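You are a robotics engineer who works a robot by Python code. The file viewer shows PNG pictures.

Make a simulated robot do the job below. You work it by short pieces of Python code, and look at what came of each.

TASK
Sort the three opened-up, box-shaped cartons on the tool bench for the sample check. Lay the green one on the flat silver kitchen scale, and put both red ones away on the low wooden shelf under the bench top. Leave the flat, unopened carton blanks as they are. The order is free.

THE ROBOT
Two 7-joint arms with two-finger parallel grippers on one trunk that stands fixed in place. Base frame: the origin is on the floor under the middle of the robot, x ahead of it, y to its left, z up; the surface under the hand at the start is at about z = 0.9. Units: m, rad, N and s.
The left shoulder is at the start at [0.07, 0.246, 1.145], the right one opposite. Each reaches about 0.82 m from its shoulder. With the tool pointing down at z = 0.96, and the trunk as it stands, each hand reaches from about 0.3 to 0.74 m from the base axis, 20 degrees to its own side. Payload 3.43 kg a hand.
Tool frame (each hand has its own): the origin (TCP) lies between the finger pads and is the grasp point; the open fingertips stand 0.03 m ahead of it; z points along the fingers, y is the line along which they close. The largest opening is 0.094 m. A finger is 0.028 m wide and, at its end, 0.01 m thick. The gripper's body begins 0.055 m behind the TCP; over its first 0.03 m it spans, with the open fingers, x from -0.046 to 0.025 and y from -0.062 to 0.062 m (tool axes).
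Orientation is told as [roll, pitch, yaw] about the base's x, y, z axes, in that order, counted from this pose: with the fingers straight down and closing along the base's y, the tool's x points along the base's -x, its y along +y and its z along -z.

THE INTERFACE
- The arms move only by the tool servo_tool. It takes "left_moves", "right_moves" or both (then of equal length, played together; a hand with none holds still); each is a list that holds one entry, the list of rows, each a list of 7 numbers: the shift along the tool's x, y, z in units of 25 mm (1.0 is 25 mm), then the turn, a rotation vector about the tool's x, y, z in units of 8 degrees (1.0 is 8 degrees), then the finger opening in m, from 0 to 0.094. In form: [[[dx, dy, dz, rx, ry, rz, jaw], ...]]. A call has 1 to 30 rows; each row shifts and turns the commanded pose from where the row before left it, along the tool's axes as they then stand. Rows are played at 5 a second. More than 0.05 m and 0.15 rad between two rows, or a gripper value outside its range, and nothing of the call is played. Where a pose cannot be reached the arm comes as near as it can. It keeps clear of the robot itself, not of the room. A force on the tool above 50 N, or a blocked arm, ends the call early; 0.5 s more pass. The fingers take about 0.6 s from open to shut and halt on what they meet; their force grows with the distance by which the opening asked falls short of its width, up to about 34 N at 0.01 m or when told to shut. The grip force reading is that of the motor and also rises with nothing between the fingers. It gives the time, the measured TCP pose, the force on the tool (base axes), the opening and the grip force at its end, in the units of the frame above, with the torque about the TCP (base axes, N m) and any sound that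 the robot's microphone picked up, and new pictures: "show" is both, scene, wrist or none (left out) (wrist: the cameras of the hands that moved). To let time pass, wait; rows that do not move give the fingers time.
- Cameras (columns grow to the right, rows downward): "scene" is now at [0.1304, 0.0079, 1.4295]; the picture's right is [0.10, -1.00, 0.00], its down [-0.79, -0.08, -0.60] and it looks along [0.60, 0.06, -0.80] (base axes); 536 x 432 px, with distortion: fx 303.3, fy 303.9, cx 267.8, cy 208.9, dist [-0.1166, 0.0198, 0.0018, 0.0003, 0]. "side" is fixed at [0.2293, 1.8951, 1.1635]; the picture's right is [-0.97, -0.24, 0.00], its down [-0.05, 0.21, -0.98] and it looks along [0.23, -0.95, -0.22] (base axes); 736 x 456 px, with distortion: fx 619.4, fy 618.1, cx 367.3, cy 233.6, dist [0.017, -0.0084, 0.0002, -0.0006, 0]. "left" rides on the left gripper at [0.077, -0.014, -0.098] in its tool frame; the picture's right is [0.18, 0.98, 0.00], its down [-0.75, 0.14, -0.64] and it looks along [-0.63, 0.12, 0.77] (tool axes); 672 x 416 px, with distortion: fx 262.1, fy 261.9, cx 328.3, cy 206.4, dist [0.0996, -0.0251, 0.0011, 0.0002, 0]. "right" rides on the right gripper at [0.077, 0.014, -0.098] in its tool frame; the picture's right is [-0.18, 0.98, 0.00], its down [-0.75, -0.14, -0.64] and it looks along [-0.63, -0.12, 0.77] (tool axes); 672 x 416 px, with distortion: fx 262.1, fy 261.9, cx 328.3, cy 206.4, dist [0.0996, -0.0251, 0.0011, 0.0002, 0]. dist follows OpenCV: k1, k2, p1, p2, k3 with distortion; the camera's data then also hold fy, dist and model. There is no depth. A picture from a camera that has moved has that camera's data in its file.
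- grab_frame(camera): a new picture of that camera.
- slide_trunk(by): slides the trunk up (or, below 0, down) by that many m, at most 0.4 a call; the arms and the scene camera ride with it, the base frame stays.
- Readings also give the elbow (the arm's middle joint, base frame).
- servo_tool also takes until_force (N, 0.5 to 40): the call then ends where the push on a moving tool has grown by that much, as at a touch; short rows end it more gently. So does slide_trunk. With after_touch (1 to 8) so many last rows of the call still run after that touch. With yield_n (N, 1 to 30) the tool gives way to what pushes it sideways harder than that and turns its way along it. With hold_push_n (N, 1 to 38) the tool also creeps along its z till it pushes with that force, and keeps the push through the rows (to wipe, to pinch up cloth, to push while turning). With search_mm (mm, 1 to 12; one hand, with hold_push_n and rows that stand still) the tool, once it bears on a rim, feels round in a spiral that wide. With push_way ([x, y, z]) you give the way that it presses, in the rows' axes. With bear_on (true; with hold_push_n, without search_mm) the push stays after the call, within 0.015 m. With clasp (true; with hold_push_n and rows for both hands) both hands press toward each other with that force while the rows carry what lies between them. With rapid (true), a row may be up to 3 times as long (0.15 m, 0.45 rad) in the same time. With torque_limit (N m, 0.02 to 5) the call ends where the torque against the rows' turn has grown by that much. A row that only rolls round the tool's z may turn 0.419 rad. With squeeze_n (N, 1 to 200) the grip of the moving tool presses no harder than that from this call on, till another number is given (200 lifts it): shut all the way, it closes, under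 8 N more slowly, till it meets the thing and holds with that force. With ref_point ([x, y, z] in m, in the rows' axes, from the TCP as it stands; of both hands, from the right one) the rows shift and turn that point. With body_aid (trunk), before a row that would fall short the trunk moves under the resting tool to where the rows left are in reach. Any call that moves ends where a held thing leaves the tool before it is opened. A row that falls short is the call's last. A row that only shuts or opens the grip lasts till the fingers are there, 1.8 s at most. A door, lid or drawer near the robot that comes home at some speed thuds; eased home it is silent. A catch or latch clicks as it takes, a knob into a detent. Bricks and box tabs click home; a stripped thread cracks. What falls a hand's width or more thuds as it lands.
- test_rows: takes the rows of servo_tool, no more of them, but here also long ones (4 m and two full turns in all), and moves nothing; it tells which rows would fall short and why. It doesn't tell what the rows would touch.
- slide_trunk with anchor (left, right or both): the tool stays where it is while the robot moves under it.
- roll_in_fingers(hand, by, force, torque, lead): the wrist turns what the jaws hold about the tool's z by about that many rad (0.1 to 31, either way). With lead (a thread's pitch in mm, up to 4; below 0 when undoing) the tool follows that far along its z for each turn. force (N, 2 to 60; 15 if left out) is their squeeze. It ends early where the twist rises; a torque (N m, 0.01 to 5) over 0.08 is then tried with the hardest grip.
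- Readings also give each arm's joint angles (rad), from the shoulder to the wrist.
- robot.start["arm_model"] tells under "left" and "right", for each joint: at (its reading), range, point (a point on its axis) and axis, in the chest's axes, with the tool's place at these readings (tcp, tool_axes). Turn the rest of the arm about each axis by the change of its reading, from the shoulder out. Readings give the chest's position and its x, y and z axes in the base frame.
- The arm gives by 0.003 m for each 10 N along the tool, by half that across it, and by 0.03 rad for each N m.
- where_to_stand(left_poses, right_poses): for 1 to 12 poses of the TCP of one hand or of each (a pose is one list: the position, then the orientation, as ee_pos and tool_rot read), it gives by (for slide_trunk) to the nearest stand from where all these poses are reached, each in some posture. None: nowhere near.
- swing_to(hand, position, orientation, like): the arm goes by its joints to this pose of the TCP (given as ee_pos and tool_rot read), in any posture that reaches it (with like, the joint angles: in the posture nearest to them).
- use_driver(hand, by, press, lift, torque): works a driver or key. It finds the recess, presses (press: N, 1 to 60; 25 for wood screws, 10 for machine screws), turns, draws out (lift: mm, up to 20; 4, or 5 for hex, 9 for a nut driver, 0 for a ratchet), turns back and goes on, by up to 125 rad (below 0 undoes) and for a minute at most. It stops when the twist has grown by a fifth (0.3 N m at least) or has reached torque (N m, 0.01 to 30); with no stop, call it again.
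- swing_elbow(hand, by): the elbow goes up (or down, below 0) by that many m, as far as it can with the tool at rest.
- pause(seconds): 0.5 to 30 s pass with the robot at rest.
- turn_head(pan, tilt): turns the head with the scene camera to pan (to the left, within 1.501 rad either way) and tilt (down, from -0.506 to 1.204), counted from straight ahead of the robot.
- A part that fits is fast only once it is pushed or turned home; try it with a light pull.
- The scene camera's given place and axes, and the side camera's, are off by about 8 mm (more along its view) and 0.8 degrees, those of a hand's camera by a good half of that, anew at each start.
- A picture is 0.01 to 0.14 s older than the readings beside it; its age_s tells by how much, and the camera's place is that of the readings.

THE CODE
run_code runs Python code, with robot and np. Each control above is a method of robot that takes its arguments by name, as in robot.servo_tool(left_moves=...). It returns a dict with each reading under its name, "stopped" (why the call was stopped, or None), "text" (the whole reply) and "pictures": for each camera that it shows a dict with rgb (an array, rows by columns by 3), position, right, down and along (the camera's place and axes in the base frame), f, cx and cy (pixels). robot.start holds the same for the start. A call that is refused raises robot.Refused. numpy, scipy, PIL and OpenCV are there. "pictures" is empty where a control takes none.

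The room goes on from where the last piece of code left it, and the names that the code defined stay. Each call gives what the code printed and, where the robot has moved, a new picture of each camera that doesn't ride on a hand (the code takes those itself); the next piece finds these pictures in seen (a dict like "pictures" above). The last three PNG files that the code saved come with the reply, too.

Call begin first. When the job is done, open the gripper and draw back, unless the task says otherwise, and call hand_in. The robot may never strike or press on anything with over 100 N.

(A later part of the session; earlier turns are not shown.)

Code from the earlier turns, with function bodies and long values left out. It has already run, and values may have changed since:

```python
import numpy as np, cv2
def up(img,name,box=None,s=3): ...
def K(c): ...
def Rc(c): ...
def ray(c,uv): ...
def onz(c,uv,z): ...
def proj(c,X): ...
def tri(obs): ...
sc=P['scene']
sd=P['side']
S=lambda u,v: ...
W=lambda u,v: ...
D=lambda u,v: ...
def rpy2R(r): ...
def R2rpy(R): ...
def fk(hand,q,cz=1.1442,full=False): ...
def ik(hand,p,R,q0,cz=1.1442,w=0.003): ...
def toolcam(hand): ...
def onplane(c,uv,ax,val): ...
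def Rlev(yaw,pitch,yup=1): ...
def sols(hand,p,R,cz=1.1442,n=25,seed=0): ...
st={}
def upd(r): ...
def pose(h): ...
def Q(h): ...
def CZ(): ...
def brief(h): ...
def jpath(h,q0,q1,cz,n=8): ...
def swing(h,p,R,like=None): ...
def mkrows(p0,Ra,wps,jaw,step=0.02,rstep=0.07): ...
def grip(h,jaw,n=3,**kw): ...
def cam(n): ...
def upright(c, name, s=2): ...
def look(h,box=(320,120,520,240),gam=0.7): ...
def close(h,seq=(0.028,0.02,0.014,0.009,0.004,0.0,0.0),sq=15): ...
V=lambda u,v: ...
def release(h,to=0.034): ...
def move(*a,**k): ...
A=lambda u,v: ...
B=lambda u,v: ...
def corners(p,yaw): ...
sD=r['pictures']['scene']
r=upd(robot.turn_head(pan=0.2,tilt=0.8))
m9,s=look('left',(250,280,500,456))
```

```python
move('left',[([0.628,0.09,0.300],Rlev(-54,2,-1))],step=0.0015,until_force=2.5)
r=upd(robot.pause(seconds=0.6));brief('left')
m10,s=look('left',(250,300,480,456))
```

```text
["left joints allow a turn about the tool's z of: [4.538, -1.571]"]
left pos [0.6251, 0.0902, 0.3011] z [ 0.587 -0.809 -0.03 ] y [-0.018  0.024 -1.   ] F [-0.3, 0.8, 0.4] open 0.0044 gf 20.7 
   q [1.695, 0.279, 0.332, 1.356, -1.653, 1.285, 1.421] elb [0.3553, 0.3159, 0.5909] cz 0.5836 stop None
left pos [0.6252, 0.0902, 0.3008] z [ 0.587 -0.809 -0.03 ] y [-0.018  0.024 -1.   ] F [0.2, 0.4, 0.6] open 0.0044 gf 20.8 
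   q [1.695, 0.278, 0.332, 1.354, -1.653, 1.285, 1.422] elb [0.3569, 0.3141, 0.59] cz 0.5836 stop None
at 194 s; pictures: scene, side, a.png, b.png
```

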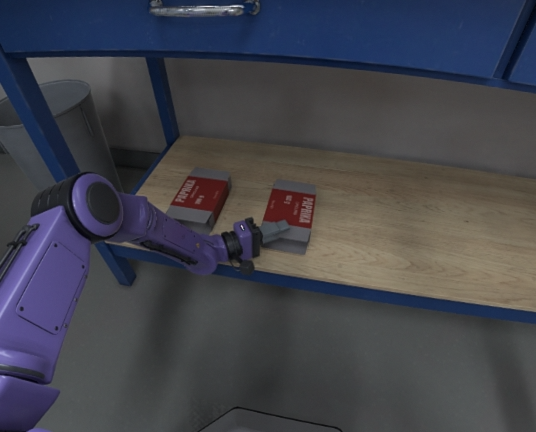

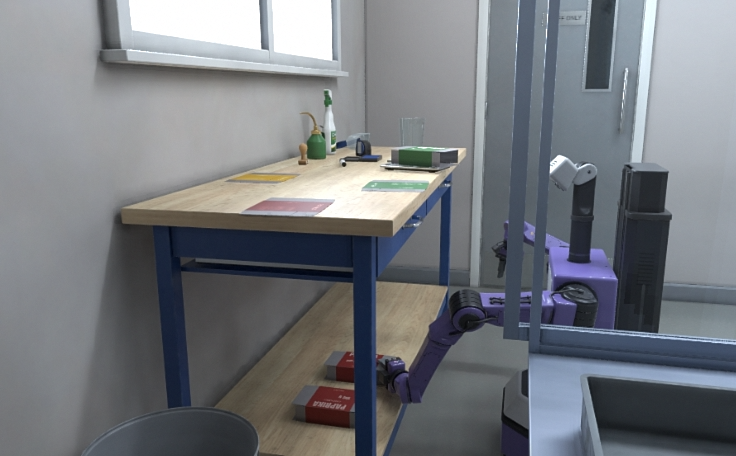

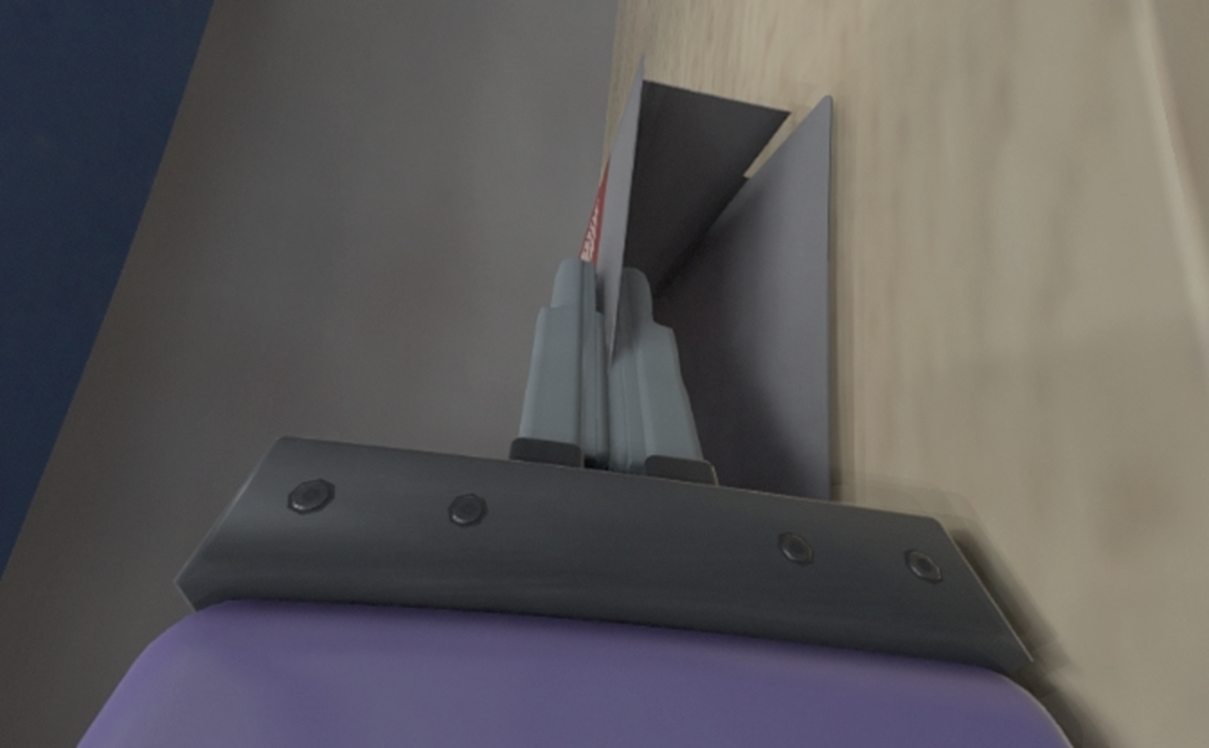

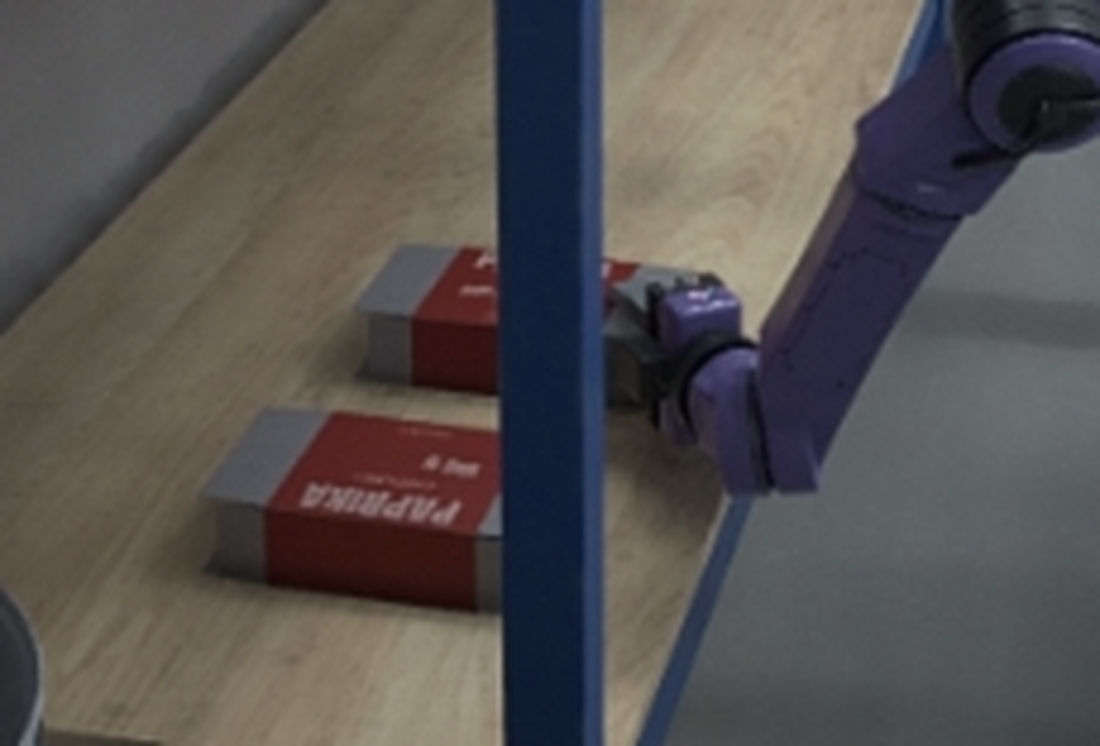

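```python
release('left')
p,R=pose('left'); uu=np.array([0.587,-0.809,0]); rt=np.array([-0.809,-0.587,0])
move('left',[(p-0.012*uu+0.003*rt+[0,0,0.003],None),(p-0.10*uu+0.008*rt+[0,0,0.004],None)],step=0.008)
m11,s=look('left',(250,300,480,456))
```

```text
left pos [0.6247, 0.0905, 0.3012] z [ 0.588 -0.808 -0.033] y [-0.027  0.021 -0.999] F [-0.4, -0.6, -0.4] open 0.0335 gf 0.0 
   q [1.695, 0.278, 0.33, 1.356, -1.651, 1.283, 1.429] elb [0.3515, 0.317, 0.5916] cz 0.5836 stop None
[]
["left joints allow a turn about the tool's z of: [4.887, -1.745]"]
left pos [0.5602, 0.1643, 0.3035] z [ 0.588 -0.808 -0.033] y [-0.027  0.021 -0.999] F [-0.5, 0.5, 0.1] open 0.0335 gf 0.1 
   q [1.798, 0.496, 0.227, 1.616, -1.833, 1.407, 1.286] elb [0.3268, 0.3772, 0.6163] cz 0.5888 stop None
at 199 s; pictures: scene, side, a.png, b.png
```

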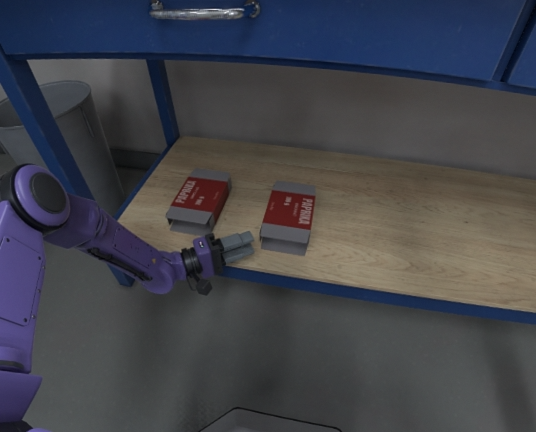

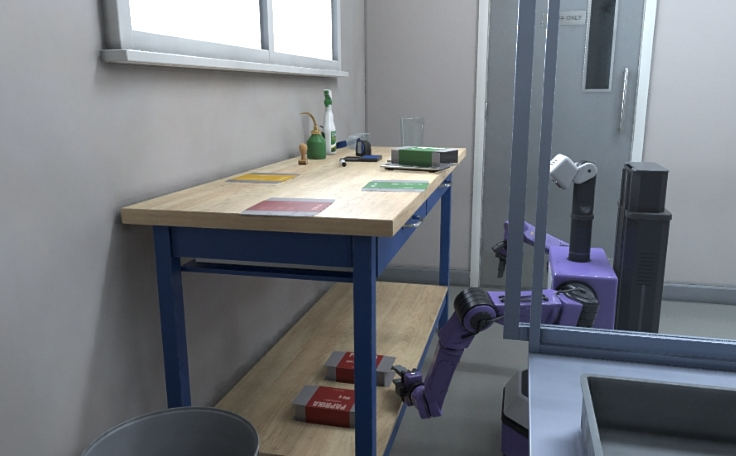

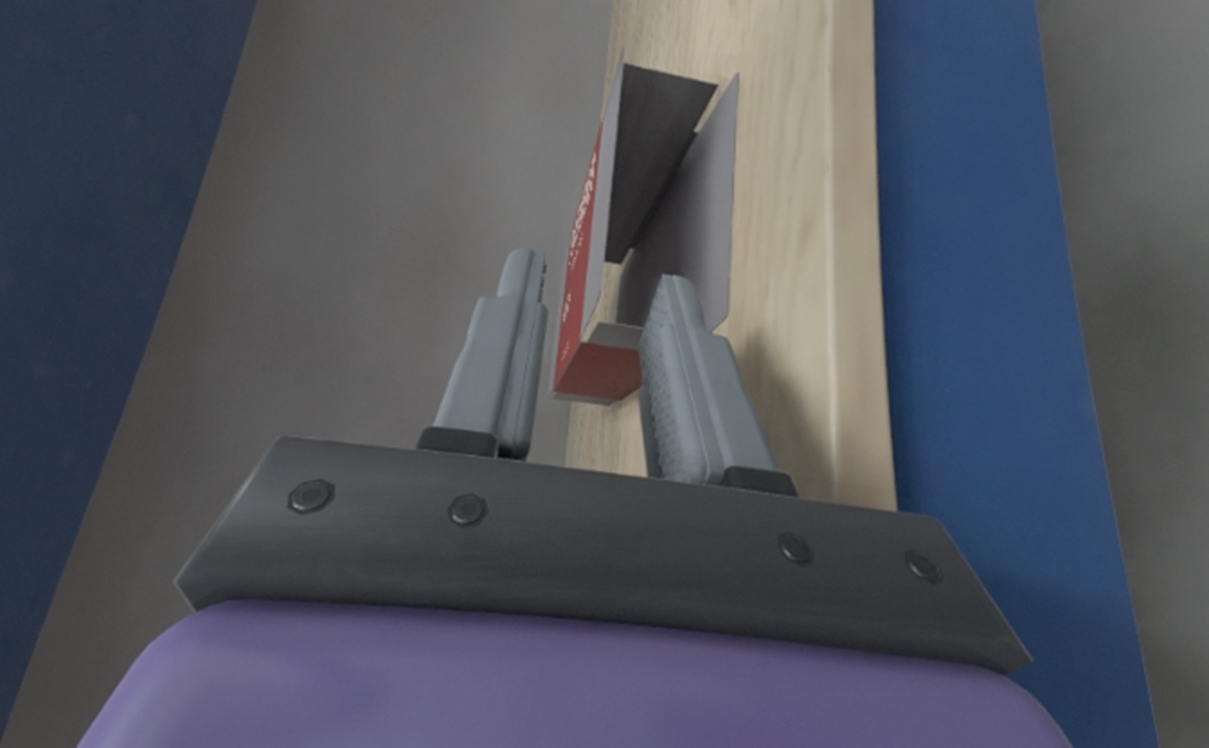

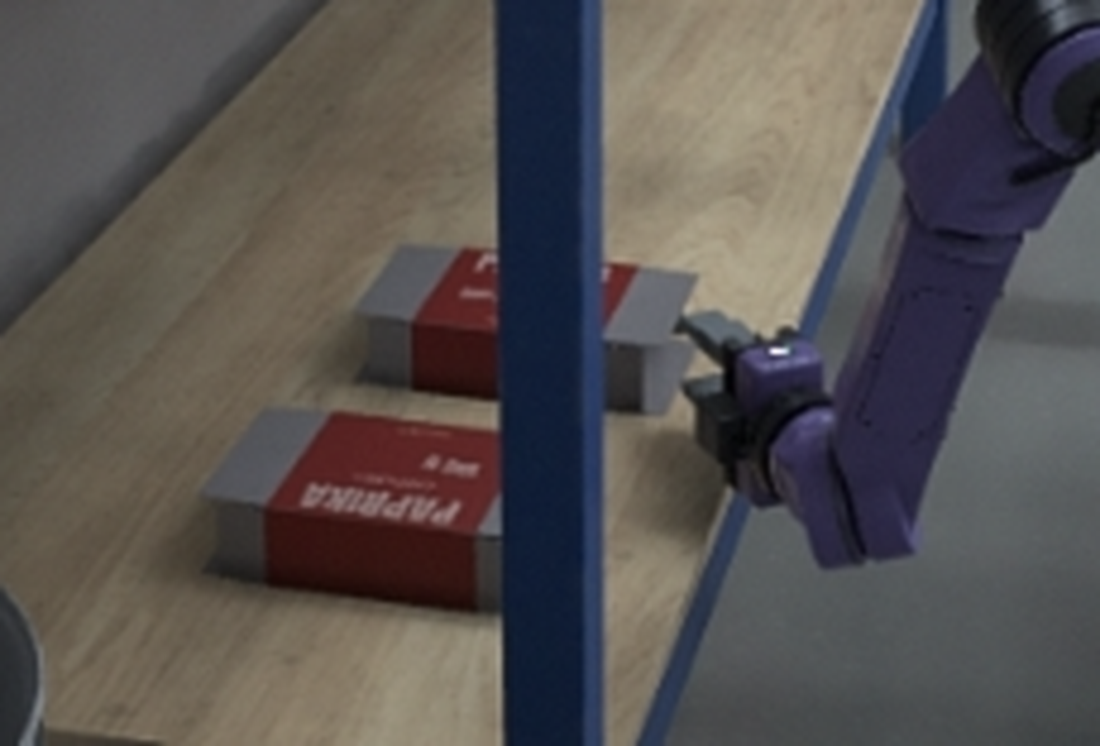

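```python
move('left',[([0.53,0.19,0.38],None)],step=0.02)
upd(robot.slide_trunk(by=0.06)); brief('left')
move('left',[([0.32,0.24,0.46],Rlev(-70,2,-1))],step=0.025,rstep=0.08)
assert not st['stopped'] and pose('left')[0][0]<0.34
upd(robot.slide_trunk(by=0.25)); brief('left')
assert not st['stopped']
upd(robot.slide_trunk(by=1.1442-CZ())); brief('left')
upd(robot.servo_tool(left_moves=[[[0,0,0,0,0,0,0.094]]*3],right_moves=[[[0,0,0,0,0,0,0.094]]*3])); brief('left'); brief('right')
r=upd(robot.turn_head(pan=0.098,tilt=0.923)); sE=r['pictures']['scene']
up(np.vstack([sc['rgb'][:340],sE['rgb'][:340]]),'a.png',None,2)
s=cam('side'); up(np.vstack([sd['rgb'][80:240,200:500],s['rgb'][80:240,200:500]]),'b.png',None,3.6)
```

```text
["left joints allow a turn about the tool's z of: [4.712, -1.745]"]
left pos [0.5315, 0.1911, 0.381] z [ 0.587 -0.809 -0.033] y [-0.027  0.021 -0.999] F [-0.4, 1.4, 0.1] open 0.0335 gf 0.0 
   q [2.142, 0.602, 0.07, 1.899, -1.876, 1.358, 1.326] elb [0.2873, 0.4066, 0.6903] cz 0.5836 stop None
left pos [0.5312, 0.1915, 0.4393] z [ 0.587 -0.809 -0.033] y [-0.026  0.022 -0.999] F [0.1, 0.1, 0.3] open 0.0335 gf 0.1 
   q [2.129, 0.604, 0.075, 1.892, -1.881, 1.36, 1.323] elb [0.2889, 0.4091, 0.7493] cz 0.6468 stop None
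["left joints allow a turn about the tool's z of: [4.363, -2.793]"]
left pos [0.3197, 0.2398, 0.4606] z [ 0.345 -0.938 -0.032] y [-0.009  0.031 -0.999] F [0.7, 0.6, 0.8] open 0.0335 gf 0.2 
   q [2.559, 0.759, -0.557, 2.316, -2.574, 1.581, 1.134] elb [0.2035, 0.456, 0.7973] cz 0.6444 stop None
left pos [0.3197, 0.2393, 0.7101] z [ 0.344 -0.939 -0.033] y [-0.011  0.031 -0.999] F [0.5, -0.4, -0.4] open 0.0335 gf 0.1 
   q [2.559, 0.766, -0.555, 2.313, -2.576, 1.576, 1.138] elb [0.1993, 0.4578, 1.0467] cz 0.8958 stop None
left pos [0.3197, 0.239, 0.9575] z [ 0.345 -0.938 -0.033] y [-0.011  0.031 -0.999] F [0.2, -1.2, 0.3] open 0.0335 gf 0.1 
   q [2.566, 0.761, -0.559, 2.318, -2.576, 1.578, 1.14] elb [0.1969, 0.4575, 1.2933] cz 1.1407 stop None
left pos [0.3197, 0.2392, 0.9577] z [ 0.344 -0.939 -0.032] y [-0.011  0.03  -0.999] F [0.1, 0.8, -1.3] open 0.094 gf 0.2 
   q [2.566, 0.759, -0.559, 2.318, -2.576, 1.578, 1.14] elb [0.1983, 0.4552, 1.2958] cz 1.1407 stop None
right pos [0.2698, -0.5204, 1.018] z [ 0.149 -0.091 -0.985] y [ 0.852 -0.493  0.174] F [1.2, 1.0, 0.8] open 0.0938 gf 0.0 
   q [2.122, 2.234, 1.452, 2.286, 0.501, 2.412, -1.943] elb [-0.0599, -0.4939, 1.0548] cz 1.1407 stop None
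at 213 s; pictures: scene, side, a.png, b.png
```

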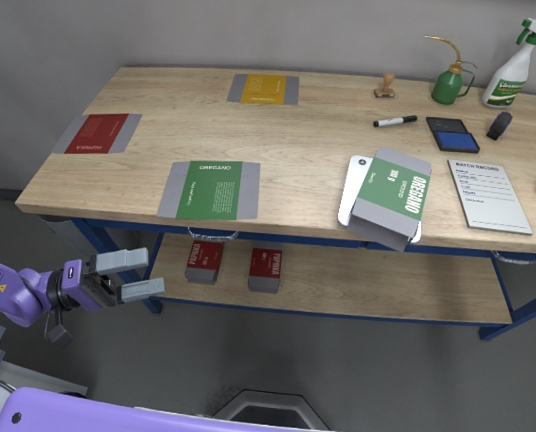

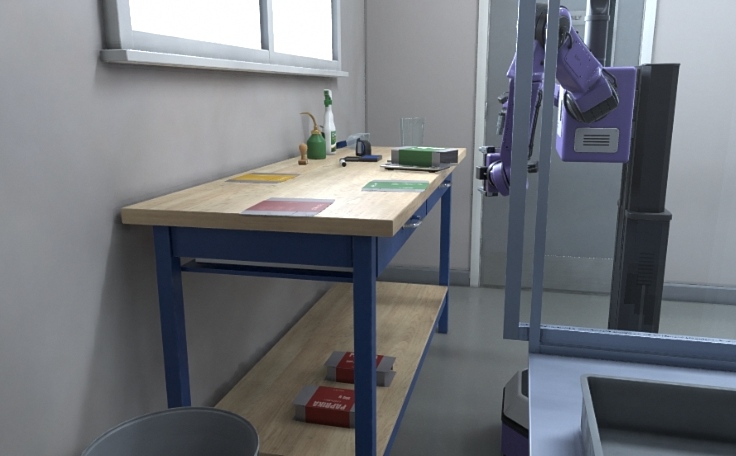

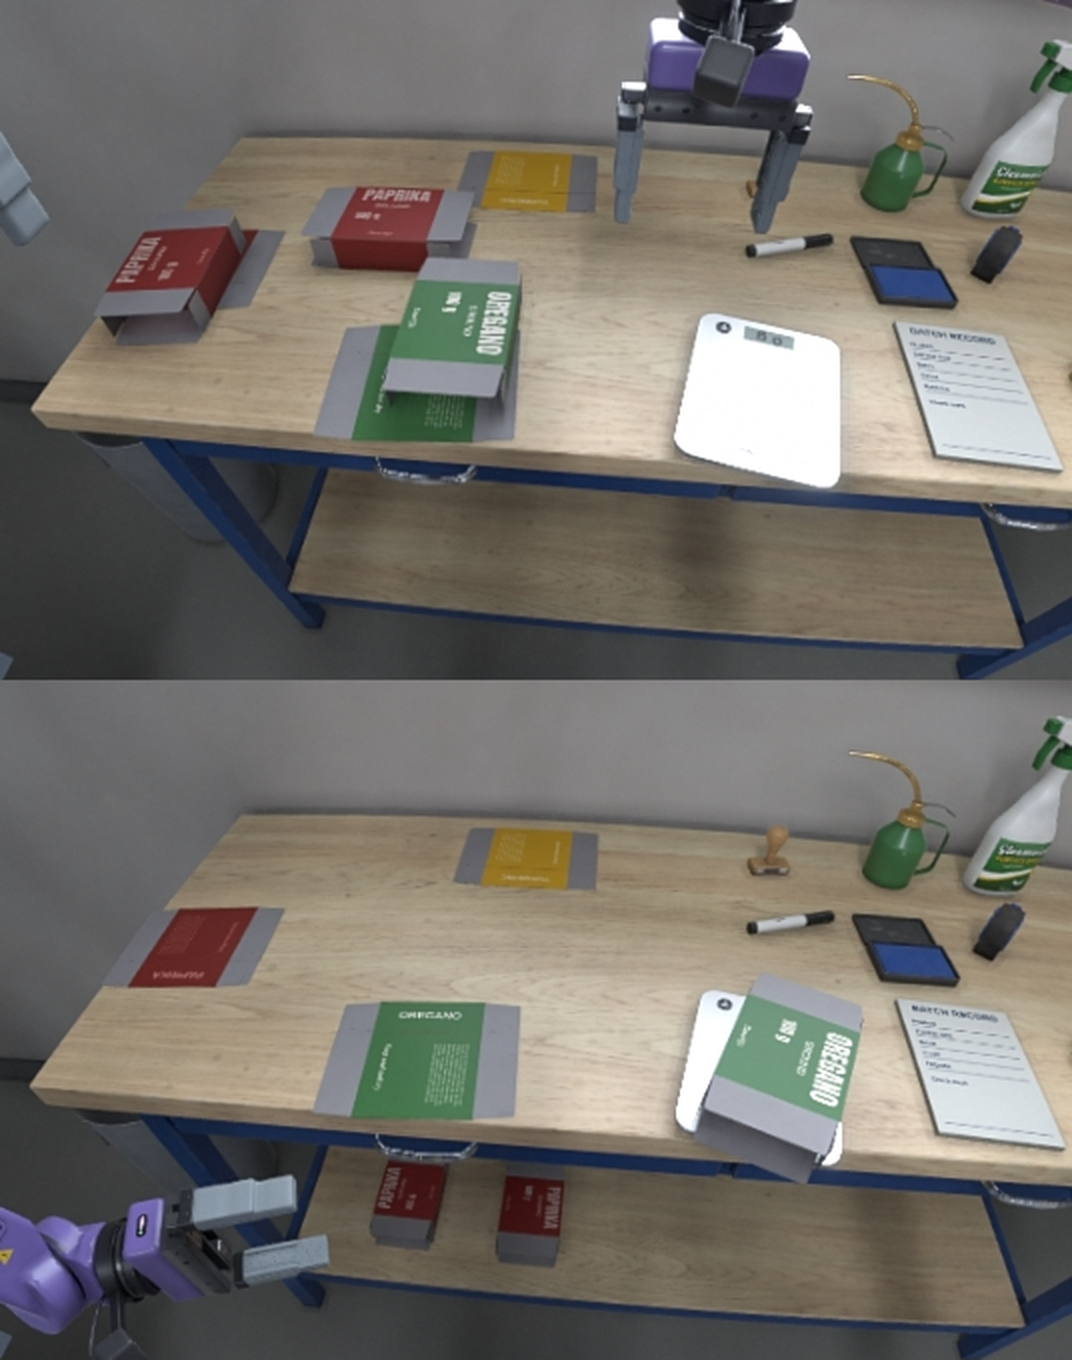

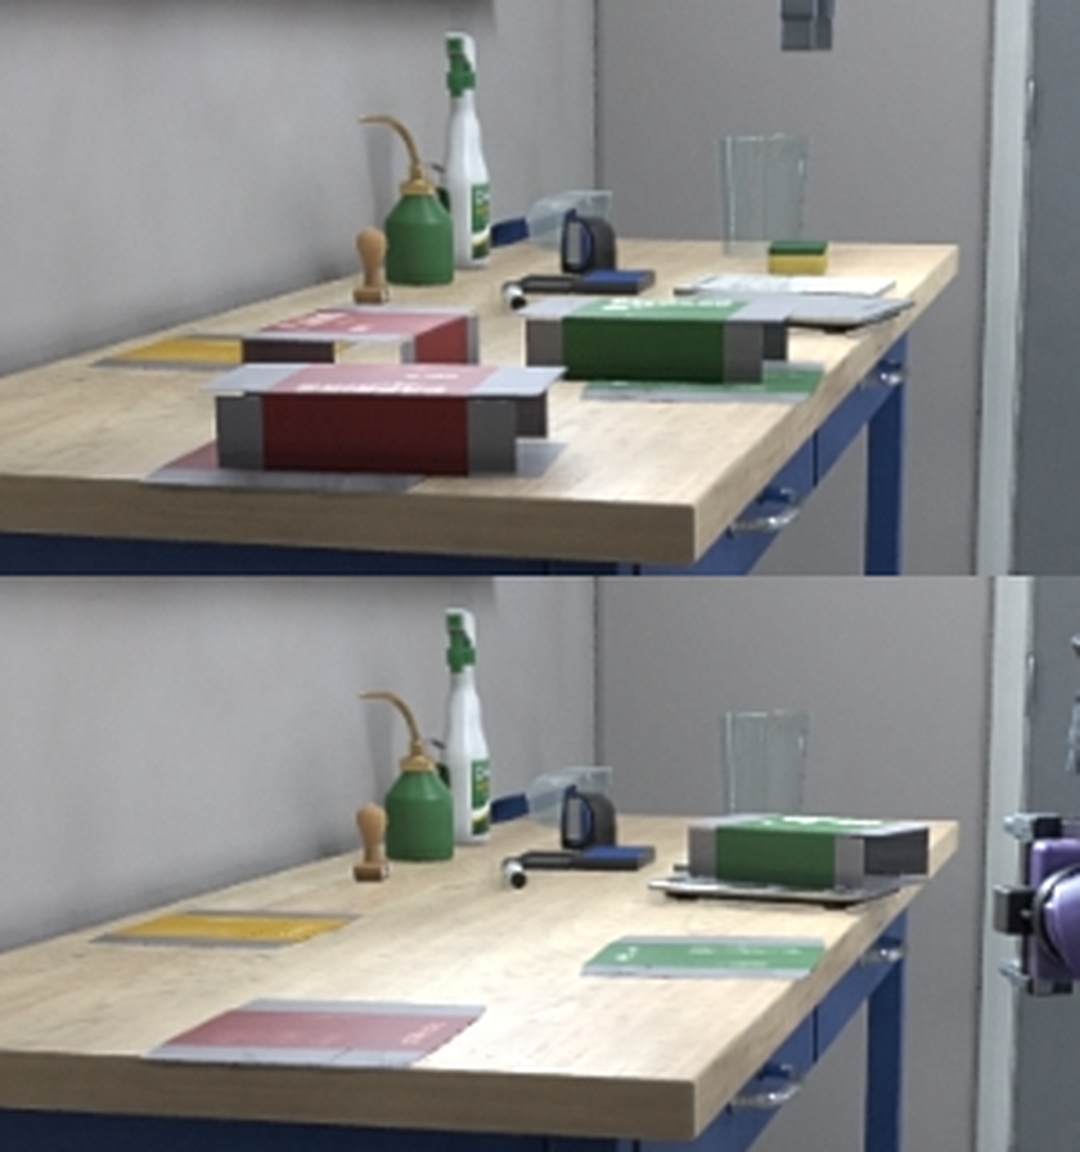

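Request:
hand_in()

```text
Handed in.
```

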